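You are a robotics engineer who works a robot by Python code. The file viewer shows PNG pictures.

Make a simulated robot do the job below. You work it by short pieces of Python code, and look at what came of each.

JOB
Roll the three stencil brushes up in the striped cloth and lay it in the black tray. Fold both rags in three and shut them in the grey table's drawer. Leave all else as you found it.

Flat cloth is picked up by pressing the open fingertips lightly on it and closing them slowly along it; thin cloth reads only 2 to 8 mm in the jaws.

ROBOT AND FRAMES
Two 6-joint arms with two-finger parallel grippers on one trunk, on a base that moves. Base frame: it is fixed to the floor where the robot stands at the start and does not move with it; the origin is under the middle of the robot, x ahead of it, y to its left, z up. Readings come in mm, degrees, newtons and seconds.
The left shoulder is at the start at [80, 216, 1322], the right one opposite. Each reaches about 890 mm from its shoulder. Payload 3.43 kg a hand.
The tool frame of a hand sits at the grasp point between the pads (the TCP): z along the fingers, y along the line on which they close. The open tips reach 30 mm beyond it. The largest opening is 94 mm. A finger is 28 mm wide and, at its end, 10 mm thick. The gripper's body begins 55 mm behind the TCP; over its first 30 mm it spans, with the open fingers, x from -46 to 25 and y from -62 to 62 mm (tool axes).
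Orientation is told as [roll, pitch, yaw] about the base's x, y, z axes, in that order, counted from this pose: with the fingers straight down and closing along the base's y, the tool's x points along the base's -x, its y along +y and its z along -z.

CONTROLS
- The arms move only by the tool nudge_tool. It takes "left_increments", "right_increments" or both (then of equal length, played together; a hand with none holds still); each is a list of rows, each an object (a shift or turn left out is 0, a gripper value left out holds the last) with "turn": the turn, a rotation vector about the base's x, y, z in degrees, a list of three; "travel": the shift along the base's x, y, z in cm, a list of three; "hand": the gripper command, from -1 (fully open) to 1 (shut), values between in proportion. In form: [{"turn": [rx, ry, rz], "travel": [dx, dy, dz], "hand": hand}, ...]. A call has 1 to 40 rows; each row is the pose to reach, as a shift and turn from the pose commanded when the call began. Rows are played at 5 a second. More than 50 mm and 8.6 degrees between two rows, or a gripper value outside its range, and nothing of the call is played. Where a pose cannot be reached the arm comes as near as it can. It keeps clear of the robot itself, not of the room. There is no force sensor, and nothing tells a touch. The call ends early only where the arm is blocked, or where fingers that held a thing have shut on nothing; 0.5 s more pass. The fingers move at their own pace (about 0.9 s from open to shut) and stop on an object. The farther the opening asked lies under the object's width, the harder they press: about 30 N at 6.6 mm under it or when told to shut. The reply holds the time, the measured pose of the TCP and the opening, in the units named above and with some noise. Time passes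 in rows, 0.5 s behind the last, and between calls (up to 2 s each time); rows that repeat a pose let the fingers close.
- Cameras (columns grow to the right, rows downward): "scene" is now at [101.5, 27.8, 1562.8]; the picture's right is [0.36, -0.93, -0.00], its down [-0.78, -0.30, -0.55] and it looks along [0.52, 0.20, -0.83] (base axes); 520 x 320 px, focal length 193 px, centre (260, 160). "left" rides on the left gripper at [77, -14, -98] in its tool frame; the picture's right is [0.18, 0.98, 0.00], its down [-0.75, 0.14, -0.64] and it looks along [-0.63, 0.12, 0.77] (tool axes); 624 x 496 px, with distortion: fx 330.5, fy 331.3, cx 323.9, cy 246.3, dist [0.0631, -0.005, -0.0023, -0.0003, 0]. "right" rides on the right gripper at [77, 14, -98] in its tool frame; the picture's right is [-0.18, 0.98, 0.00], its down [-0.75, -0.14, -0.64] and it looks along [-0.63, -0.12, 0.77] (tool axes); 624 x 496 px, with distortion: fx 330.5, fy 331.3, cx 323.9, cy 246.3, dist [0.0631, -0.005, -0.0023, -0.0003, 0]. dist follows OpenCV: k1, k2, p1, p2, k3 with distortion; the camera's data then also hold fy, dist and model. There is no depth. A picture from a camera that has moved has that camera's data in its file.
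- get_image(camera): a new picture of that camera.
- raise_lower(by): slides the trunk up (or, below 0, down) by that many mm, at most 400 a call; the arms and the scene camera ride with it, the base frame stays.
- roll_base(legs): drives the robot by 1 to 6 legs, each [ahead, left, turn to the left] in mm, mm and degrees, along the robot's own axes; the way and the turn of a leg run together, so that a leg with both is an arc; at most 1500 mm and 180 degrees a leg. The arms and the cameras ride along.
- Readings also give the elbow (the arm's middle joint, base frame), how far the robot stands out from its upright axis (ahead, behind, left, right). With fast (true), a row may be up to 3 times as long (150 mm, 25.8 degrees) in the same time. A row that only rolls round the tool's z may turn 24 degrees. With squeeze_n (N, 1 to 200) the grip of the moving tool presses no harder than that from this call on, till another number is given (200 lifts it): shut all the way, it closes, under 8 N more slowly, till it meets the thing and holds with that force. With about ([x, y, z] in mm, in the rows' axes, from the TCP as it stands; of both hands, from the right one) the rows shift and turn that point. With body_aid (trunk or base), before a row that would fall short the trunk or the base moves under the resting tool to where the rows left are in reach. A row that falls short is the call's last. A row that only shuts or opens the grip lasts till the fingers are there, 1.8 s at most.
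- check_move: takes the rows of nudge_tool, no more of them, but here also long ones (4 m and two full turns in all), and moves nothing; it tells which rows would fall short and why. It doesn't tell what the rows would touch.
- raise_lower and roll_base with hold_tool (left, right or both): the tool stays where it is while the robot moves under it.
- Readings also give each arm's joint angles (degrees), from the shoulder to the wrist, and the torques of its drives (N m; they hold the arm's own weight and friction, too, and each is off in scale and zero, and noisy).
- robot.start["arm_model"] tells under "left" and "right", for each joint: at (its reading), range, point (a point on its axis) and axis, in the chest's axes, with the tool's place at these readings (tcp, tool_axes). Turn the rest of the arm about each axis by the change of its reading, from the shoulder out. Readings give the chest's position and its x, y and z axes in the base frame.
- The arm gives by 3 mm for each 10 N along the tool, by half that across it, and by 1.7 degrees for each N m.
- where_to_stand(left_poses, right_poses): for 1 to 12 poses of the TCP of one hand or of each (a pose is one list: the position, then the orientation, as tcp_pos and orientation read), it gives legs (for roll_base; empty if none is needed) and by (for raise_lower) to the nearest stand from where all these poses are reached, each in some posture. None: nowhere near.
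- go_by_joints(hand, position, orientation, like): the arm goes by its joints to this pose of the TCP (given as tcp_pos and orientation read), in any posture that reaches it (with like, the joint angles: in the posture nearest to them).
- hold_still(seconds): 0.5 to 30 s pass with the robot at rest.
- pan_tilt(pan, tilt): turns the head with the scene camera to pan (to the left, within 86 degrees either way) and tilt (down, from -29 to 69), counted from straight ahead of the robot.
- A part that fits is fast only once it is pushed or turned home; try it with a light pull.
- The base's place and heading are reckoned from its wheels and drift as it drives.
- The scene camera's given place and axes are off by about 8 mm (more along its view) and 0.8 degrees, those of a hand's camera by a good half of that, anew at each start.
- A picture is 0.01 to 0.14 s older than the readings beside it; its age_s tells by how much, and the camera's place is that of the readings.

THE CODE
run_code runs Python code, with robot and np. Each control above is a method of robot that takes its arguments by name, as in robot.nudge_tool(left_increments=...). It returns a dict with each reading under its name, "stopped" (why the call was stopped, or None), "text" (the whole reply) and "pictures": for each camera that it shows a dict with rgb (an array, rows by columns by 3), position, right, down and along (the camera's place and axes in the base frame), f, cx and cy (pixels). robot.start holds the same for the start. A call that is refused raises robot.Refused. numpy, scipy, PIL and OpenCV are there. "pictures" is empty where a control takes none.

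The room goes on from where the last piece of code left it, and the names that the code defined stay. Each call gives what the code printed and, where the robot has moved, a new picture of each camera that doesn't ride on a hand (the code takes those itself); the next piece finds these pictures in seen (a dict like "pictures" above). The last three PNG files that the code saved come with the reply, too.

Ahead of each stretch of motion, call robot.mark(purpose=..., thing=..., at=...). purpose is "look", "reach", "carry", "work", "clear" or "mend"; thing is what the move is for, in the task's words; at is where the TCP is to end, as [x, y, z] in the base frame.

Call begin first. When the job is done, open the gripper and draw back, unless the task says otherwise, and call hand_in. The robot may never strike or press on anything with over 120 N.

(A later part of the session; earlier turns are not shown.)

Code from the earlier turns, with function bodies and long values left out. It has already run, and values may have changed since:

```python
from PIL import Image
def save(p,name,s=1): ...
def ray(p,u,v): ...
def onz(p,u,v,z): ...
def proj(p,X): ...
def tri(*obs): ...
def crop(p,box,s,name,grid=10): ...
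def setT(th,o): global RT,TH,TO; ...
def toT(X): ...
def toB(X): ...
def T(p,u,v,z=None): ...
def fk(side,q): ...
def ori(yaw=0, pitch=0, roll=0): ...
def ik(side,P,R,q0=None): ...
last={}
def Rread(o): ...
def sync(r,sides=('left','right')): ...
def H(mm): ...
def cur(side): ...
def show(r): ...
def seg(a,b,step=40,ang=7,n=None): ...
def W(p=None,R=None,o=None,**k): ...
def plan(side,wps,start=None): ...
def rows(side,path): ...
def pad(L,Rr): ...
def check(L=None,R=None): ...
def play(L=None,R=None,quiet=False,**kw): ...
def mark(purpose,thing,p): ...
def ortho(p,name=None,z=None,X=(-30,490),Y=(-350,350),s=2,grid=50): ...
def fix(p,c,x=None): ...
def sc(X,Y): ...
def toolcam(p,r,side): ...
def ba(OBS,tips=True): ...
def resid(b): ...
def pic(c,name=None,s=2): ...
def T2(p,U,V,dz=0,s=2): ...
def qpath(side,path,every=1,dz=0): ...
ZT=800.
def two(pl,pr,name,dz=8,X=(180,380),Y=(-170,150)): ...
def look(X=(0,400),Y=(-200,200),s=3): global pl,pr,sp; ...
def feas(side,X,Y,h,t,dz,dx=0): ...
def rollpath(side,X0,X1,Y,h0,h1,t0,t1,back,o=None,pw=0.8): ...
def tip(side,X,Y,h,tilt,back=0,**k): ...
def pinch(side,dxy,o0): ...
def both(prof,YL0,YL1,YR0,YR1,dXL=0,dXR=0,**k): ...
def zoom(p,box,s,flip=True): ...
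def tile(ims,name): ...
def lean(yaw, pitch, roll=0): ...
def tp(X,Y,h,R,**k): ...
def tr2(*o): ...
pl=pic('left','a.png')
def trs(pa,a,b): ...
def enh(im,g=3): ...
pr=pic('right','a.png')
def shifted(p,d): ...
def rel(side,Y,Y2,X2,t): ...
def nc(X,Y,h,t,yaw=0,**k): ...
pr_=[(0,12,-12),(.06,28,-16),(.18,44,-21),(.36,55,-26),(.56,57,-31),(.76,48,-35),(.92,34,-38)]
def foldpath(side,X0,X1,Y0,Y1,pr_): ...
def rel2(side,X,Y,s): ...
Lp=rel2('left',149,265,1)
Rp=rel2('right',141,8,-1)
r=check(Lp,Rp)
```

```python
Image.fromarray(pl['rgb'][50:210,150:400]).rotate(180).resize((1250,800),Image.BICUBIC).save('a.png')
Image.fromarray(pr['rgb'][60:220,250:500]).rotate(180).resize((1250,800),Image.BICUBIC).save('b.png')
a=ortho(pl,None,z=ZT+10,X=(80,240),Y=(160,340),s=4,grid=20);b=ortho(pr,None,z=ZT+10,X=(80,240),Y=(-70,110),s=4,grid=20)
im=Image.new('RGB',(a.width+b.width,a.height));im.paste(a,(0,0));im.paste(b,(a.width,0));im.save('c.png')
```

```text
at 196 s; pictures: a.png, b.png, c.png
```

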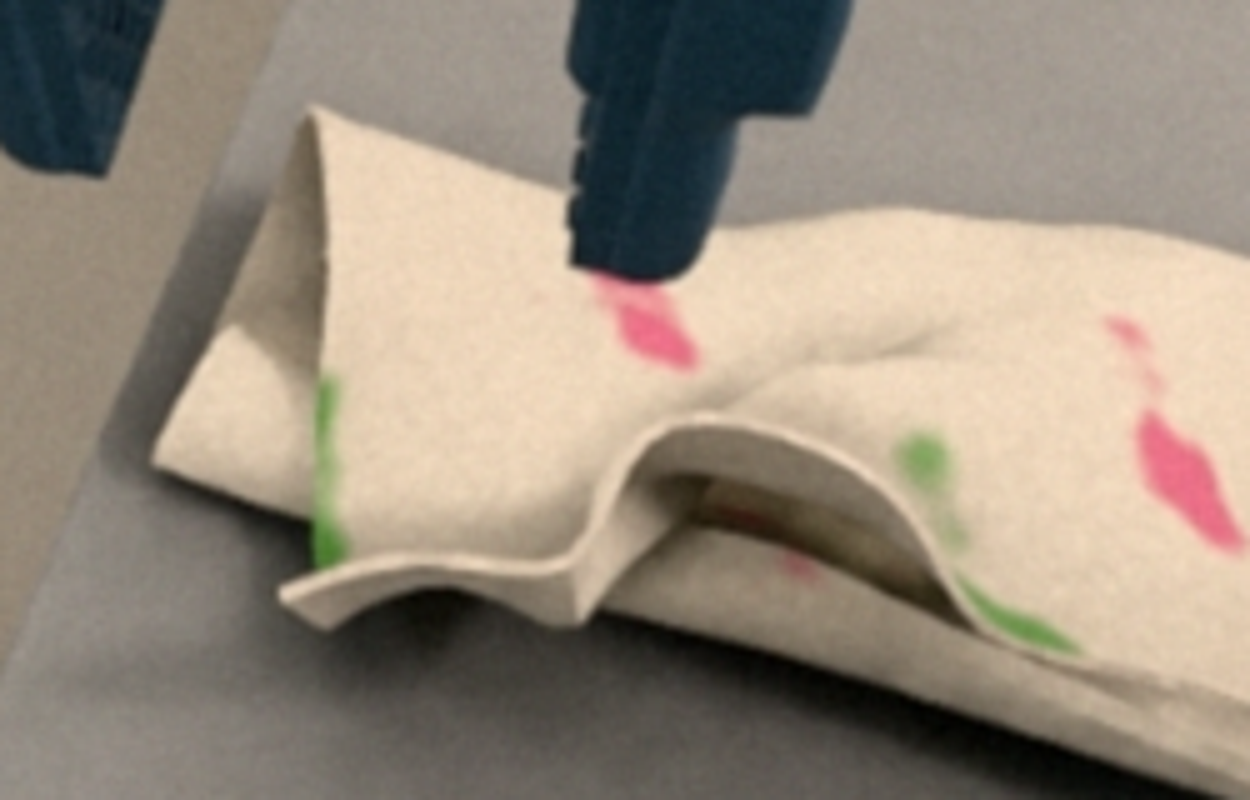

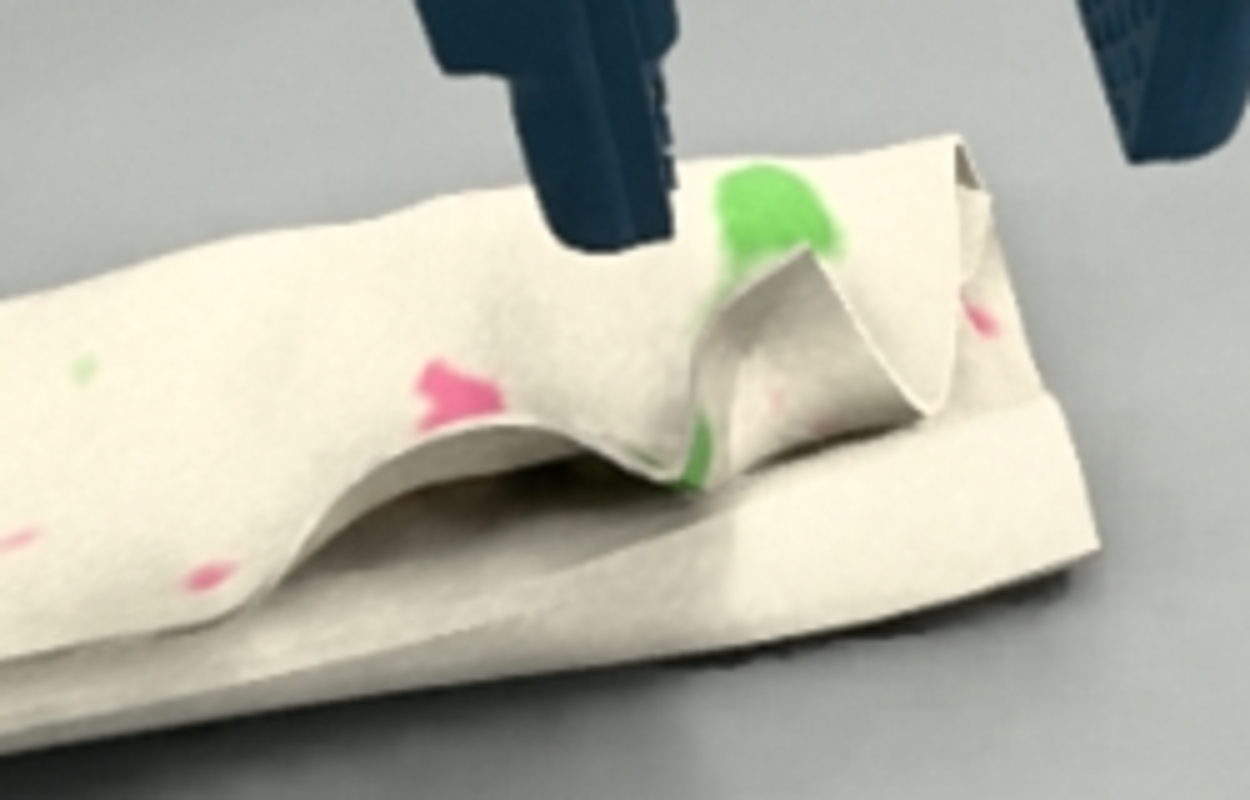

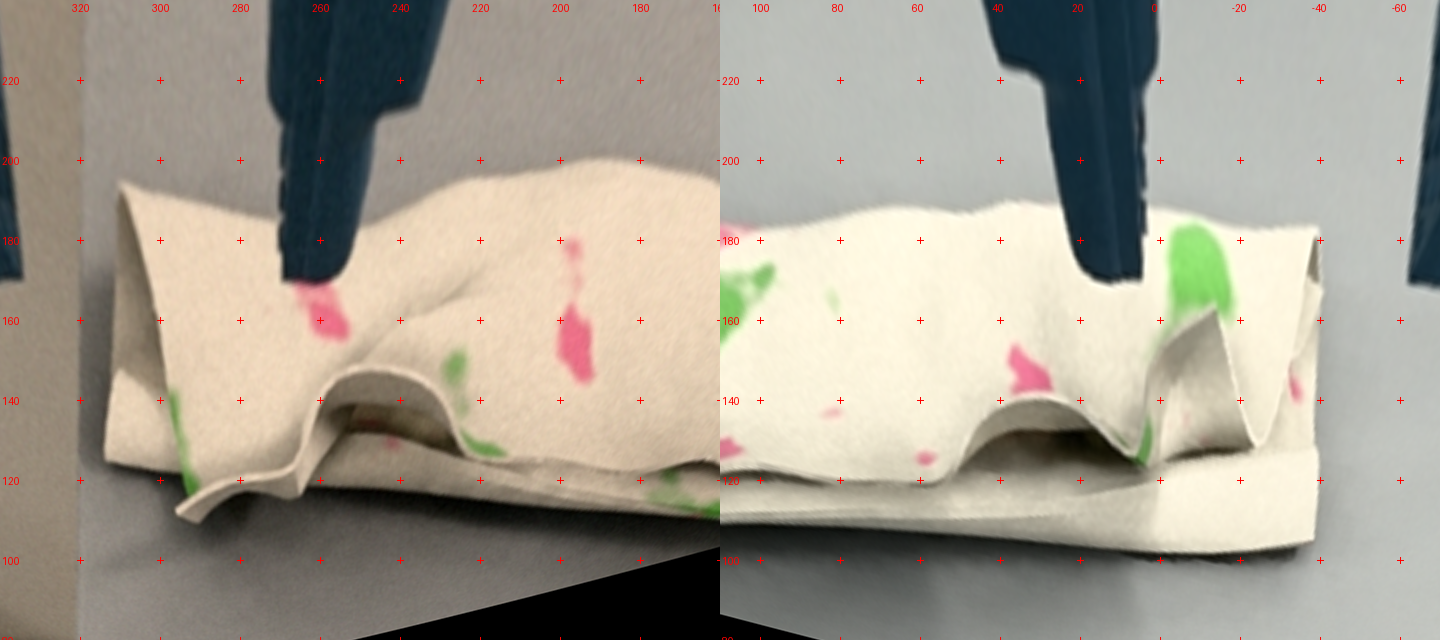

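```python
V=lean(0,0)
Lp=plan('left',[tp(150,284,52,lean(0,-12),o=10,n=2),tp(165,282,34,lean(0,-4),o=0,n=2),tp(160,281,22,V,n=1),tp(152,280,14,V,n=1),tp(145,280,9,V,n=1),tp(141,280,6,V,n=1),tp(140,280,2,V,n=1),tp(141,286,2,V,n=1),tp(143,292,2,V,n=1),tp(145,298,2.5,V,n=1),tp(145,299,14,V,n=1),tp(138,296,45,lean(0,-7),n=1),tp(120,290,80,lean(0,-15),n=1)])
Rp=plan('right',[tp(160,-14,62,lean(0,-12),o=10,n=2),tp(184,-10,36,lean(0,-4),o=0,n=2),tp(174,-9,20,V,n=1),tp(158,-9,12,V,n=1),tp(142,-9,8,V,n=1),tp(129,-9,6,V,n=1),tp(127,-9,2,V,n=1),tp(127,-15,2,V,n=1),tp(126,-21,2,V,n=1),tp(125,-27,2.5,V,n=1),tp(124,-28,14,V,n=1),tp(120,-30,45,lean(0,-7),n=1),tp(115,-40,80,lean(0,-15),n=1)])
r=check(Lp,Rp)
if 'every row' in r['text']:
    mark('work','white rag',[145,298,ZT+32])
    play(Lp,Rp)
    look(X=(-30,370),Y=(-60,340))
```

```text
every row is in reach
l [113.1 290.5 908.2] rpy [ -0.  -15.1  -0.2] open 0.3 q [10, 2, 0, 106, 3, -94, -10]
r [108.  -39.9 909.3] rpy [  0.4 -14.9  -0.2] open 0.0 q [-24, 6, 0, 102, -6, -94, 24]
t 200.5 chest [-377.1   12.7 1401.8] stopped None
at 201 s; pictures: scene, a.png, b.png, c.png
```

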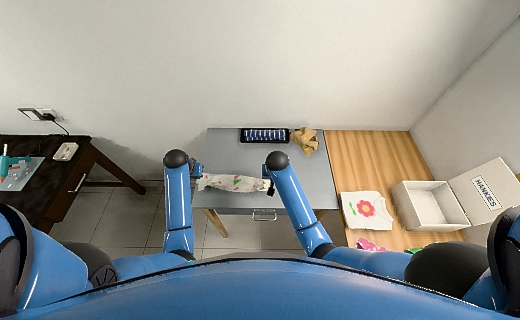

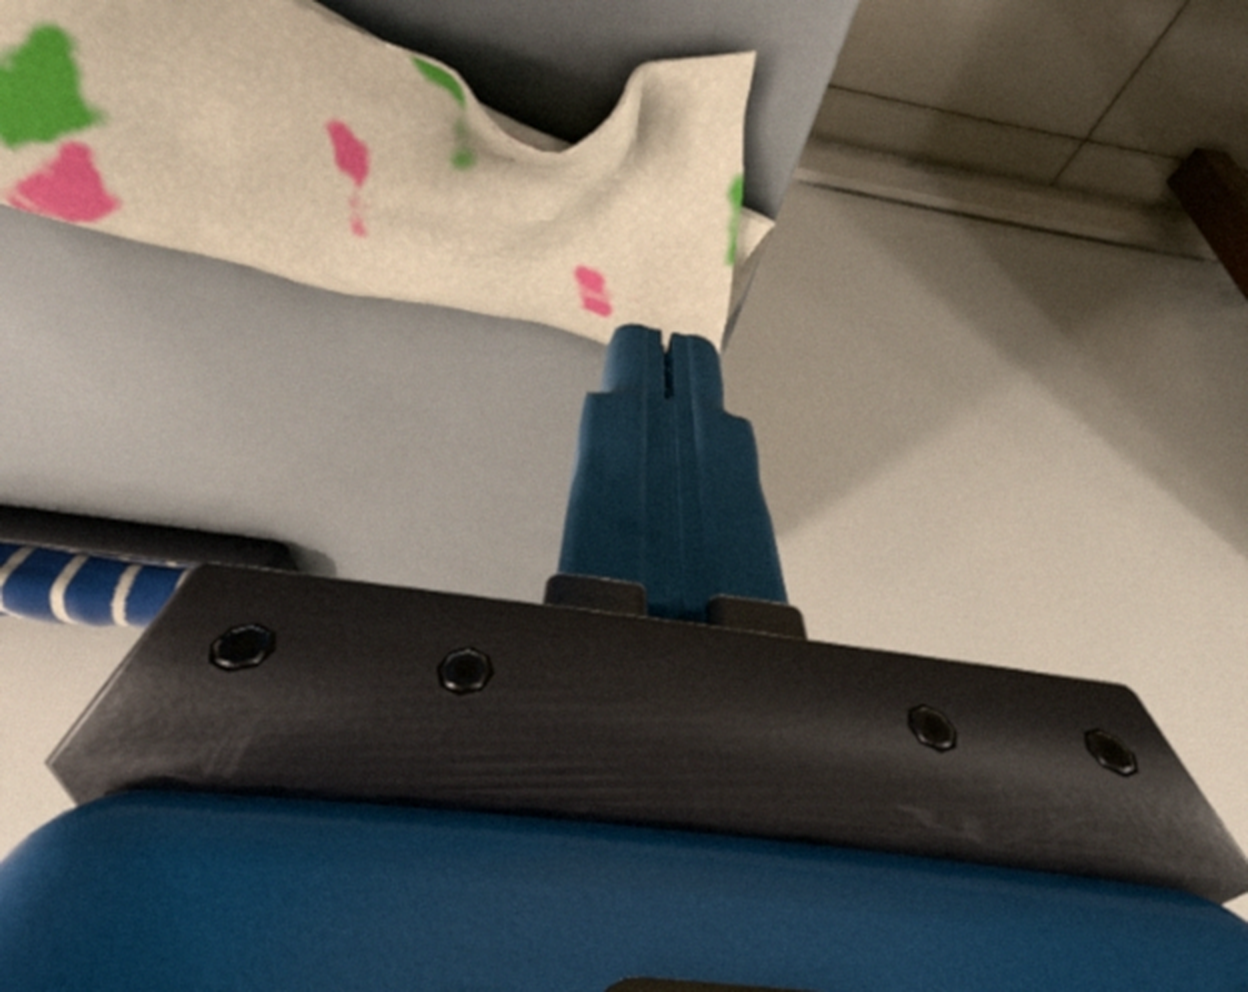

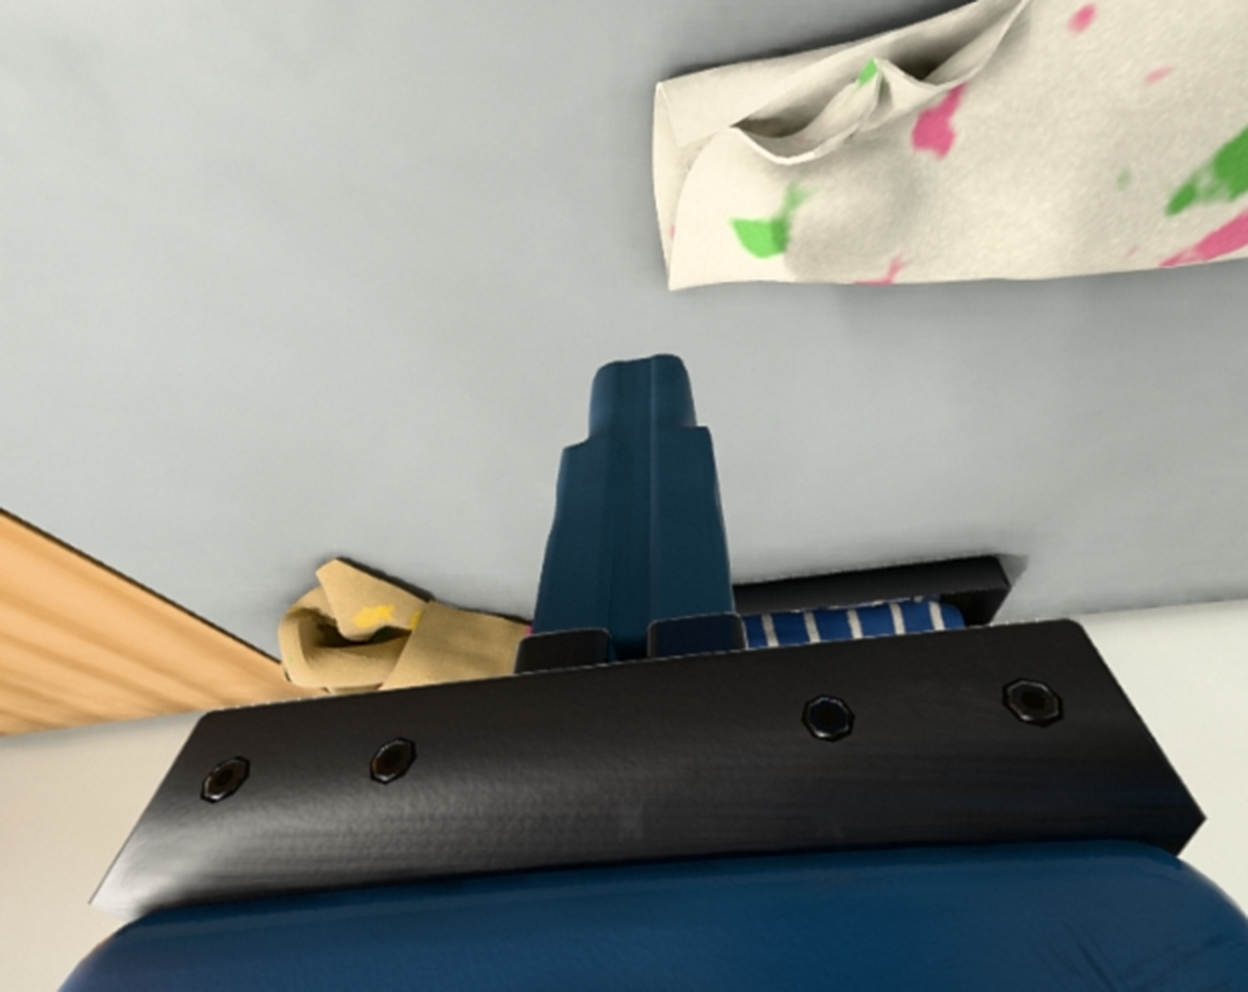

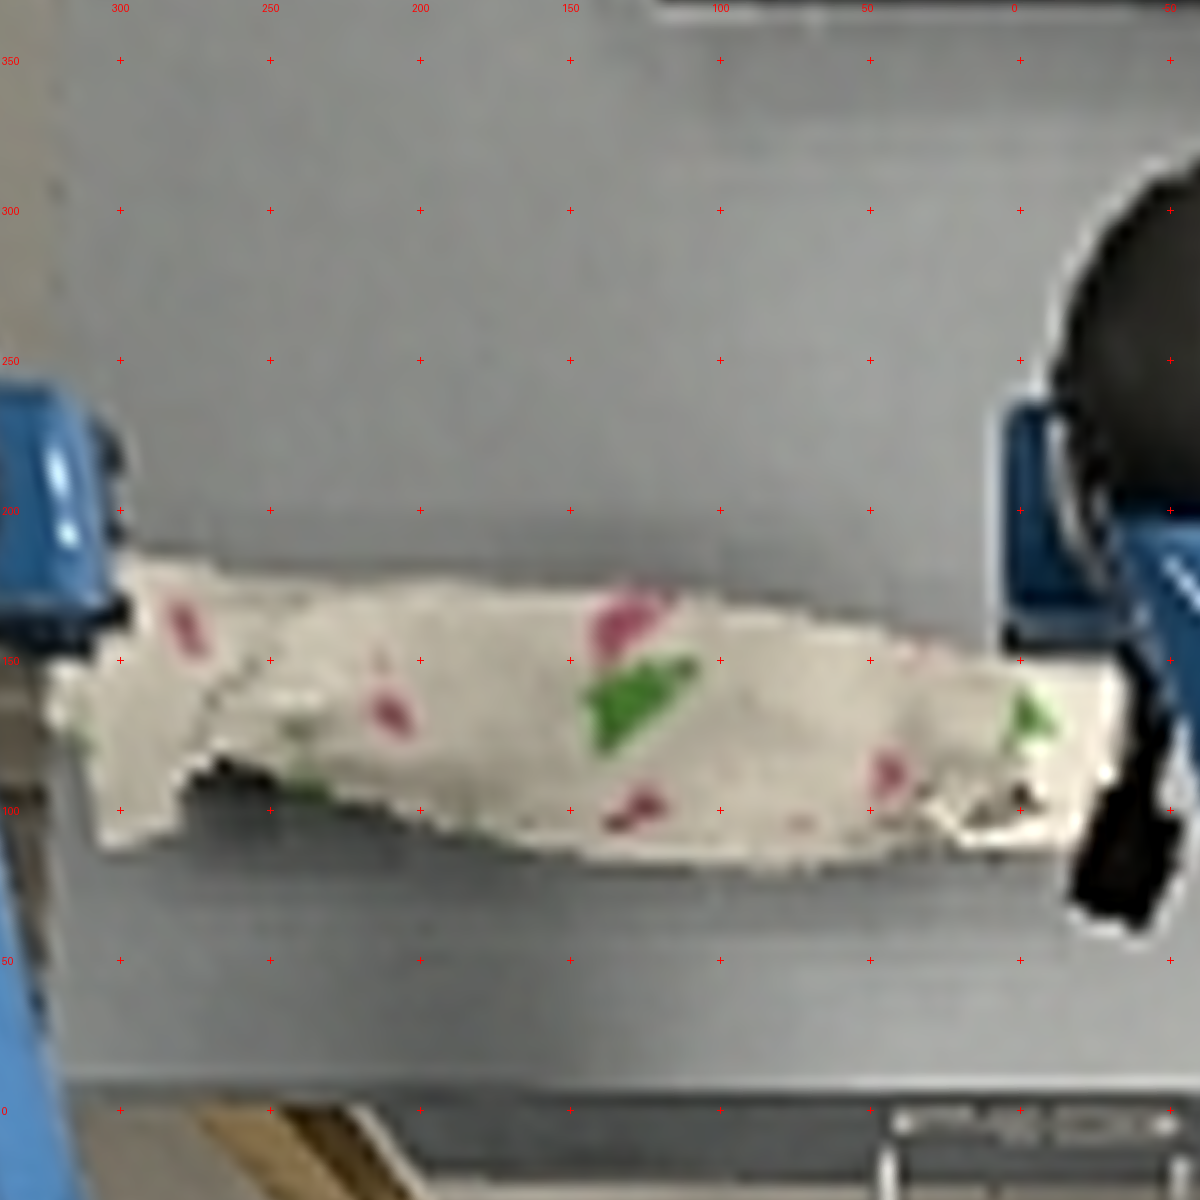

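```python
Image.fromarray(pl['rgb'][0:200,150:420]).rotate(180).resize((1080,800),Image.BICUBIC).save('a.png')
Image.fromarray(pr['rgb'][0:170,300:624]).rotate(180).resize((1296,680),Image.BICUBIC).save('b.png')
a=ortho(pl,None,z=ZT+5,X=(60,220),Y=(160,340),s=4,grid=20);b=ortho(pr,None,z=ZT+5,X=(60,220),Y=(-70,110),s=4,grid=20)
im=Image.new('RGB',(a.width+b.width,a.height));im.paste(a,(0,0));im.paste(b,(a.width,0));im.save('c.png')
```

```text
at 201 s; pictures: a.png, b.png, c.png
```

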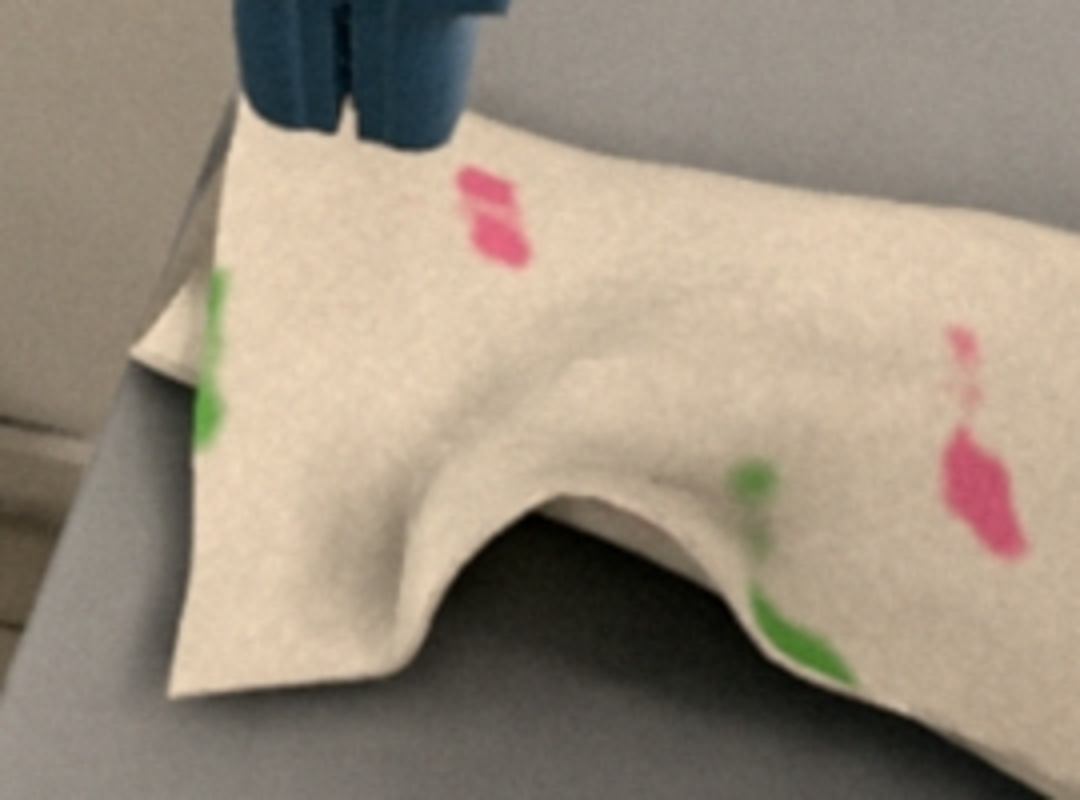

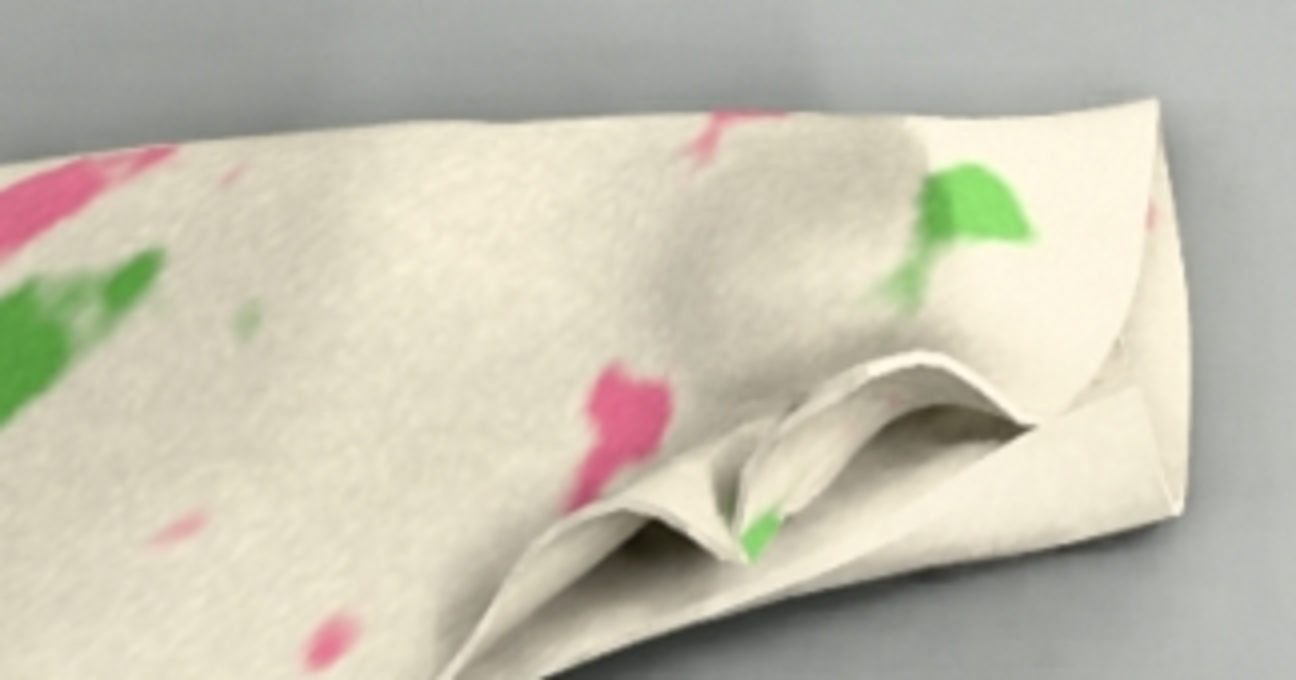

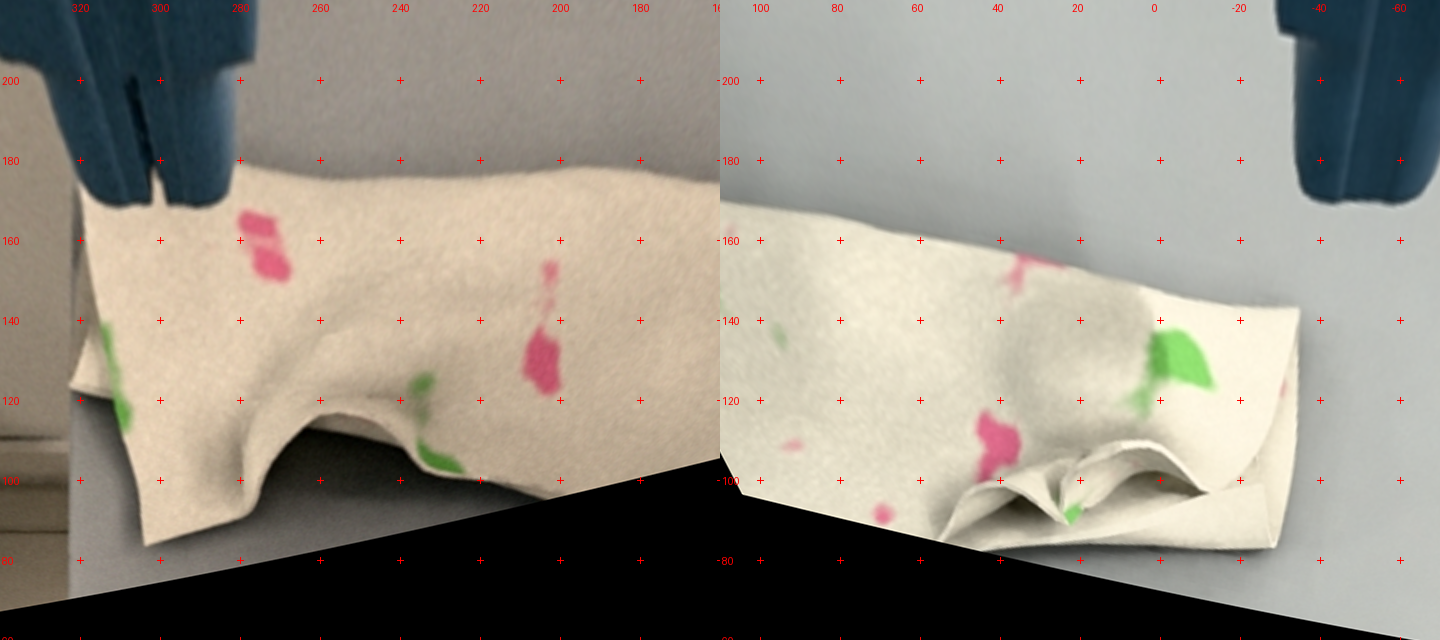

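```python
pl0,pr0=pl,pr
Lp=plan('left',[tip('left',100,290,48,0,o=38,n=12)]);Rp=plan('right',[tip('right',98,2,52,0,o=38,n=12)])
r=check(Lp,Rp)
if 'every row' in r['text']:
    mark('mend','white rag',Lp[-1][0])
    play(Lp,Rp)
    look(X=(-30,370),Y=(-60,340))
print(last['text'])
```

```text
every row is in reach
l [100.4 289.9 878.2] rpy [ -0.1   0.1 -90.1] open 37.5 q [8, 8, 0, 95, 0, -103, -99]
r [ 97.9   2.2 883.2] rpy [ 0.3  0.  89.7] open 38.1 q [-27, 14, 0, 87, 0, -102, -62]
t 204.1 chest [-376.9   12.7 1401.8] stopped None
clock: 204.1
left_tcp_pos: [719.7, 305.1, 878.2]
left_orientation: [-0.1, 0.1, -67.1]
left_opening: 37.5
left_joint angles: [8.3, 7.8, 0.0, 95.3, -0.1, -103.1, -98.8]
left_joint torques: [-0.13, 10.5, -0.09, 7.62, 0.07, -0.05, 0.0]
left_elbow: [449.0, 138.0, 1048.0]
right_tcp_pos: [829.8, 39.3, 883.2]
right_orientation: [0.3, 0.0, 112.7]
right_opening: 38.1
right_joint angles: [-27.1, 14.4, 0.0, 87.3, 0.2, -102.0, -62.2]
right_joint torques: [-1.7, 13.77, 0.32, 7.48, 0.02, -0.11, 0.2]
right_elbow: [628.1, -206.0, 1060.0]
left joints allow a turn about the tool's z of: [70.0, -270.0]
right joints allow a turn about the tool's z of: [230.0, -110.0]
trunk travel left (down, up): [-733.0, 107.0]
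robot x, y, heading: [389.5, -135.1, 23.2]
stands out: [530.0, 390.0, 380.0, 360.0]
chest position: [388.7, -136.6, 1401.8]
chest axes: [[0.9182, 0.3961, -0.0001], [-0.3961, 0.9182, 0.0], [0.0001, 0.0001, 1.0]]
head pan, tilt: [-0.1, 57.9]
at 204 s; pictures: scene, a.png, b.png, c.png
```

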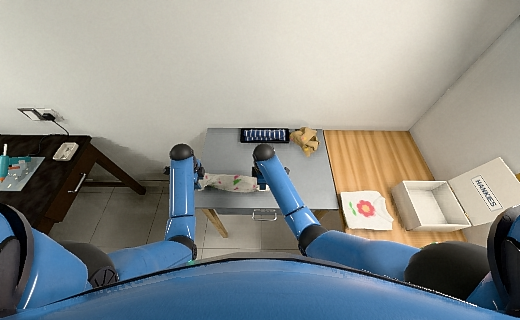

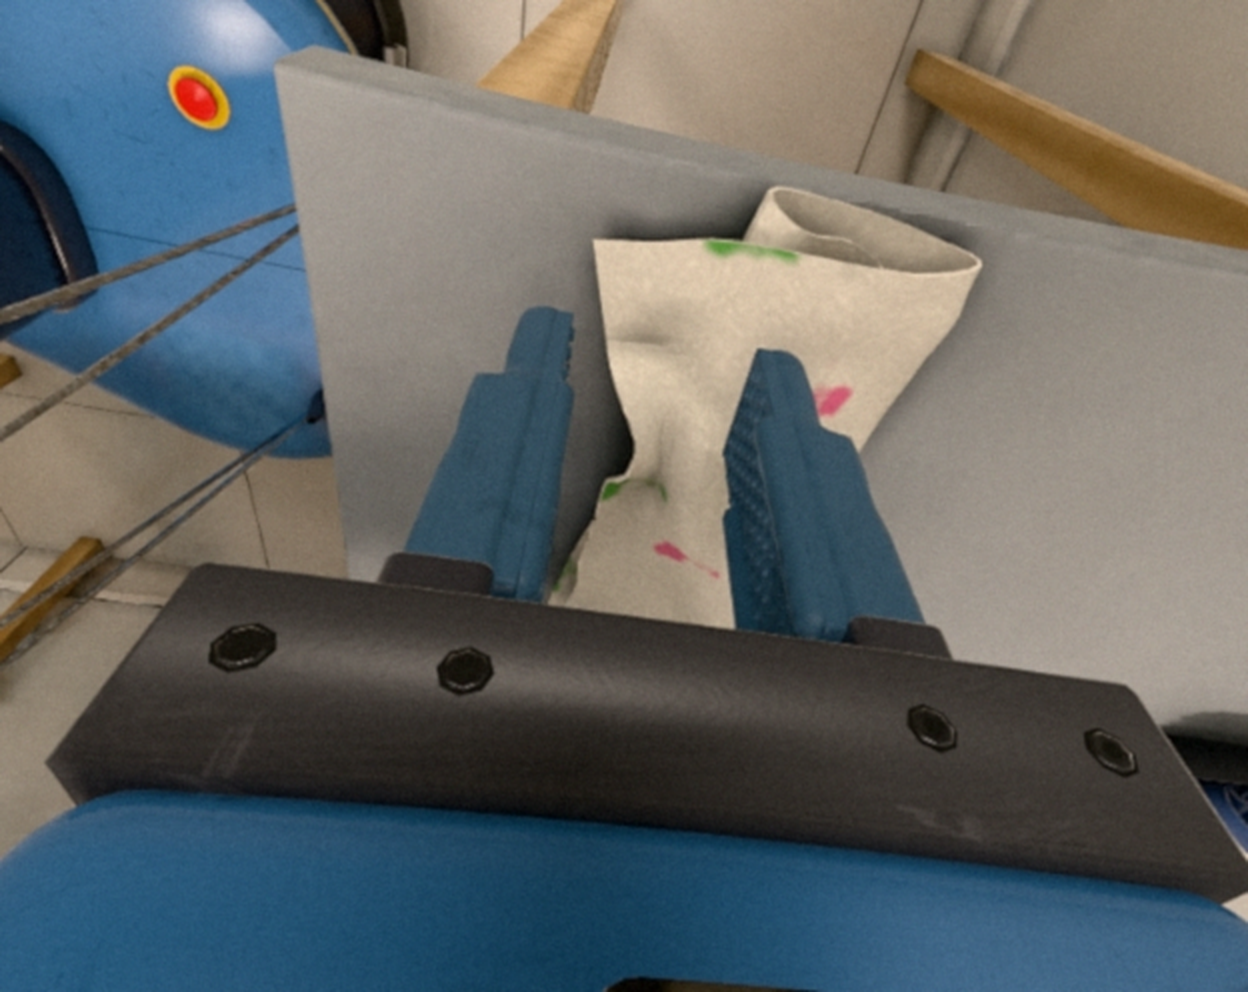

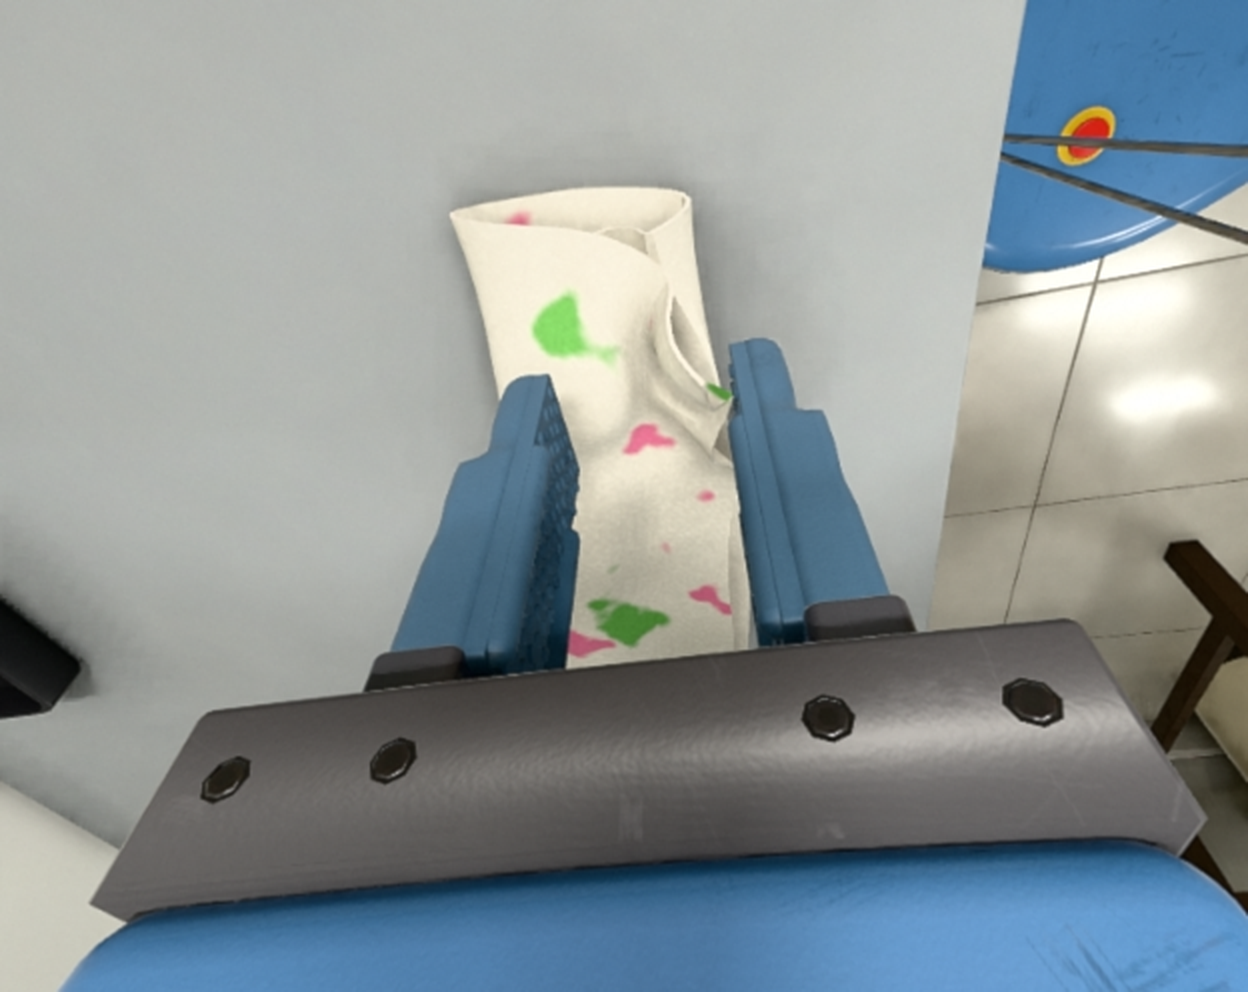

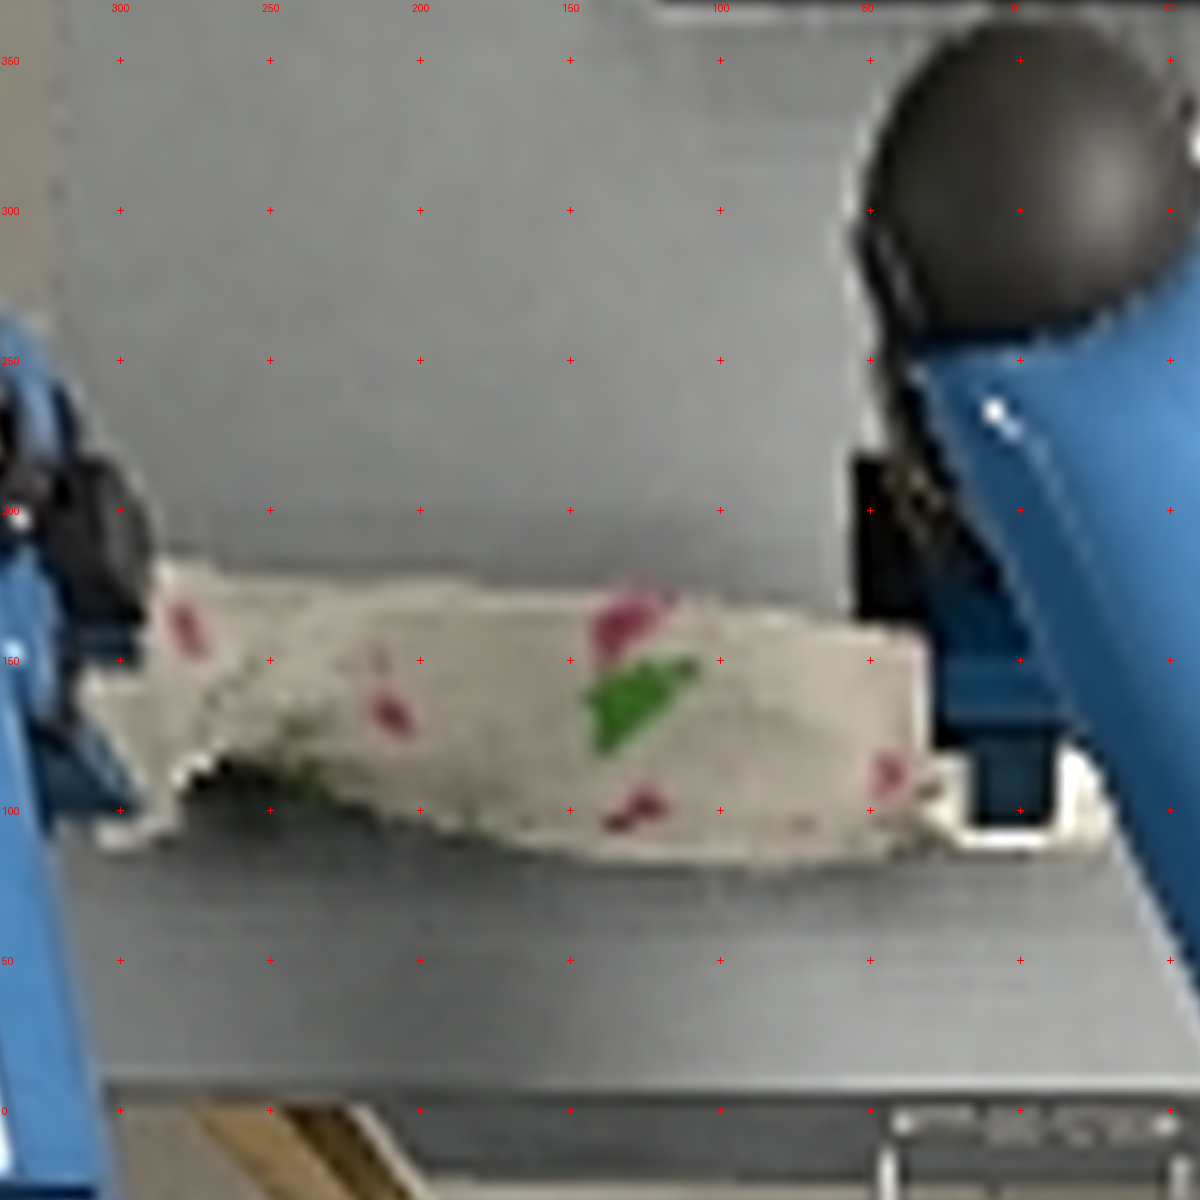

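```python
print('L corner',tr2((pl0,754,52),(pl,594,240)))
print('L kink',tr2((pl0,640,65),(pl,610,345)))
print('L arch',tr2((pl0,555,152),(pl,633,440)))
print('L nearfold end',tr2((pl0,773,222),(pl,772,188)))
print('R green',tr2((pr0,873,62),(pr,728,397)))
print('R valley',tr2((pr0,732,127),(pr,668,280)))
print('R farfold',tr2((pr0,671,289),(pr,451,213)), 'near',tr2((pr0,657,83),(pr,688,195)))
for z in (-800,-500,-300,-100):
    print(z,[np.round(T2(pl,u,v,z)[:2]) for u,v in ((0,320),(295,210),(0,435),(298,228),(0,630),(320,420))],[np.round(T2(pr,u,v,z)[:2]) for u,v in ((1003,140),(1248,150),(1000,155),(1248,240))])
print('btn',tr2((pl,197,97),(pr,1087,137)))
p2=pic('left');p3=pic('right')
Image.fromarray(p2['rgb'][0:340,0:200]).resize((600,1020),Image.BICUBIC).save('a.png')
Image.fromarray(pr['rgb'][80:260,210:400]).rotate(-90,expand=True).resize((1080,1140),Image.BICUBIC).save('b.png')
```

```text
L corner (array([ 82.3, 303.6, 807.8]), [0.6, 0.6])
L kink (array([ 89.9, 277.9, 809.5]), [0.0, 0.0])
L arch (array([100.3, 262.5, 831.5]), [1.3, 1.3])
L nearfold end (array([122.3, 322.5, 805.4]), [0.7, 0.7])
R green (array([ 78.5,  16.4, 828.1]), [0.2, 0.2])
R valley (array([ 89.6, -13.1, 818.2]), [0.9, 0.9])
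R farfold (array([140.2, -34.7, 807.2]), [1.1, 1.1]) near (array([ 81.6, -28.9, 808.1]), [0.5, 0.5])
-800 [array([-800., -293.]), array([-348.,  -29.]), array([-888., -527.]), array([-347.,  -53.]), array([-1097., -1101.]), array([-360., -384.])] [array([-337.,  229.]), array([-644.,  311.]), array([-336.,  247.]), array([-690.,  437.])]
-500 [array([-527.,  -91.]), array([-214.,   92.]), array([-588., -253.]), array([-214.,   75.]), array([-733., -650.]), array([-223., -154.])] [array([-208.,  134.]), array([-421.,  191.]), array([-208.,  147.]), array([-453.,  278.])]
-300 [array([-345.,   44.]), array([-125.,  172.]), array([-388.,  -70.]), array([-125.,  160.]), array([-490., -350.]), array([-131.,   -0.])] [array([-123.,   71.]), array([-273.,  111.]), array([-122.,   80.]), array([-296.,  173.])]
-100 [array([-164.,  179.]), array([-36., 253.]), array([-188.,  113.]), array([-36., 246.]), array([-247.,  -49.]), array([-40., 153.])] [array([-37.,   8.]), array([-124.,   31.]), array([-37.,  13.]), array([-138.,   67.])]
btn (array([-299.4,  160. ,  264.4]), [0.3, 0.3])
at 204 s; pictures: a.png, b.png
```

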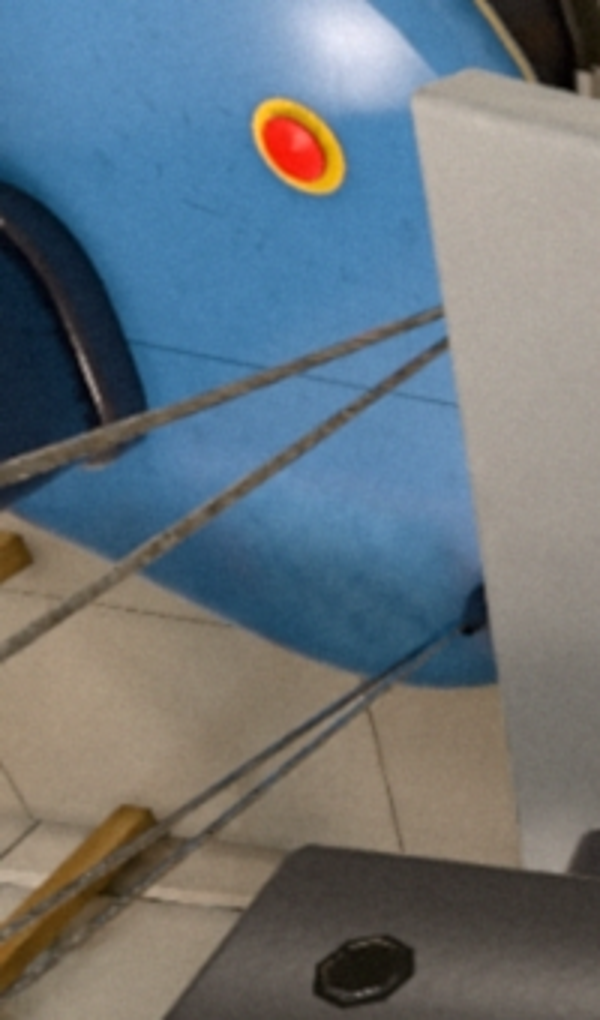

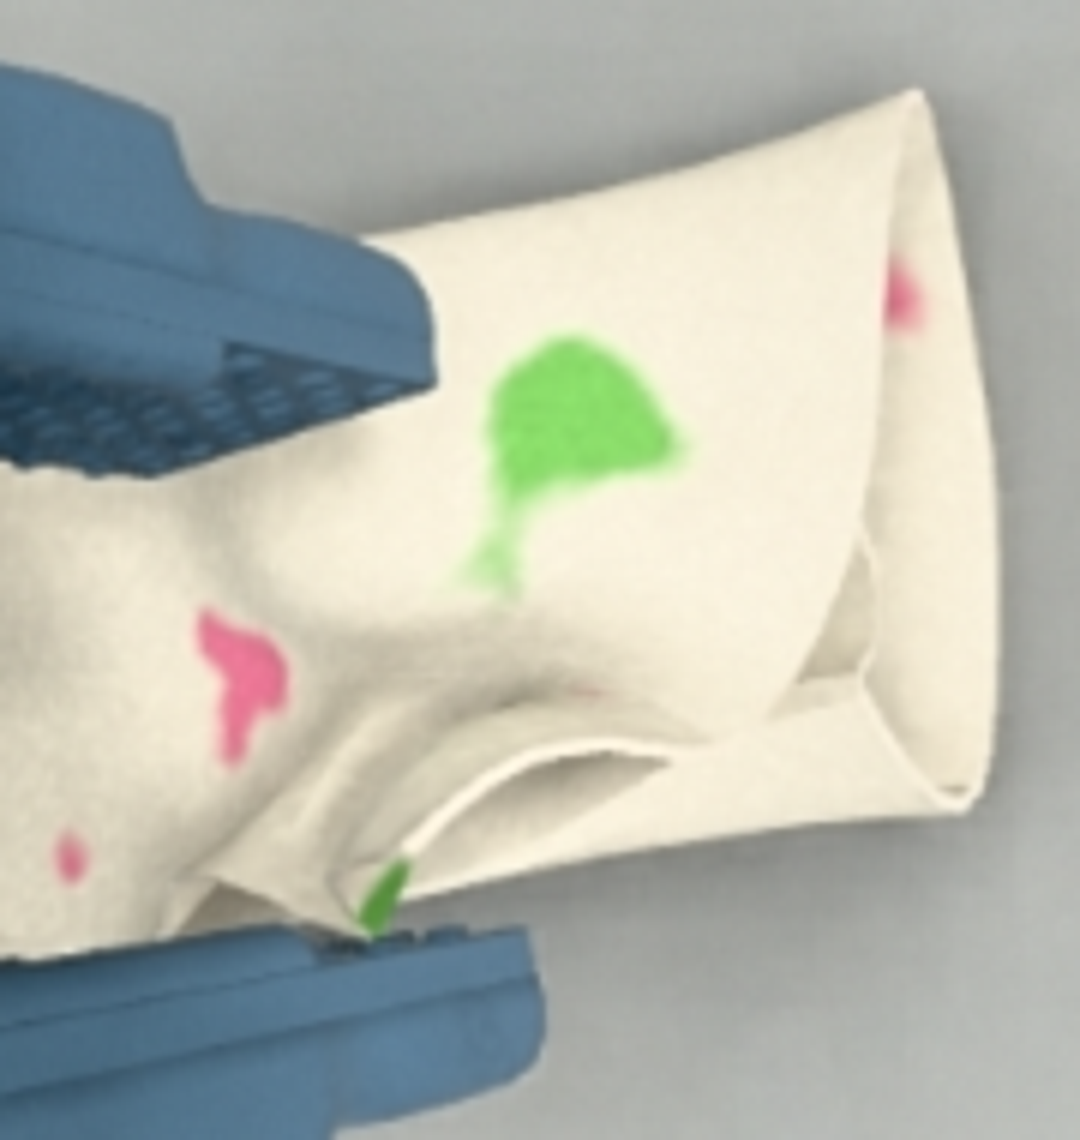

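```python
Lp=plan('left',[tip('left',92,291,20,0,o=31,n=2),tip('left',92,291,5,0,n=1),tip('left',92,291,-0.5,0,n=1)])
Rp=plan('right',[tip('right',92,-1,36,0,n=2),tip('right',92,-1,23,0,n=1),tip('right',92,-1,16,0,n=1)])
mark('reach','white rag',Lp[-1][0])
play(Lp,Rp)
pl=pic('left');pr=pic('right')
Image.fromarray(pl['rgb'][90:270,230:470]).resize((1200,900),Image.BICUBIC).save('a.png')
Image.fromarray(pr['rgb'][90:270,200:440]).resize((1200,900),Image.BICUBIC).save('b.png')
```

```text
l [ 92.4 291.7 832.2] rpy [  0.2   0.1 -90.1] open 30.2 q [9, 6, 0, 89, 0, -95, -99]
r [ 91.4  -0.7 847. ] rpy [ 0.3  0.  89.7] open 38.1 q [-27, 13, 0, 82, 0, -96, -62]
t 206.1 chest [-378.    12.3 1401.9] stopped None
at 206 s; pictures: scene, a.png, b.png
```

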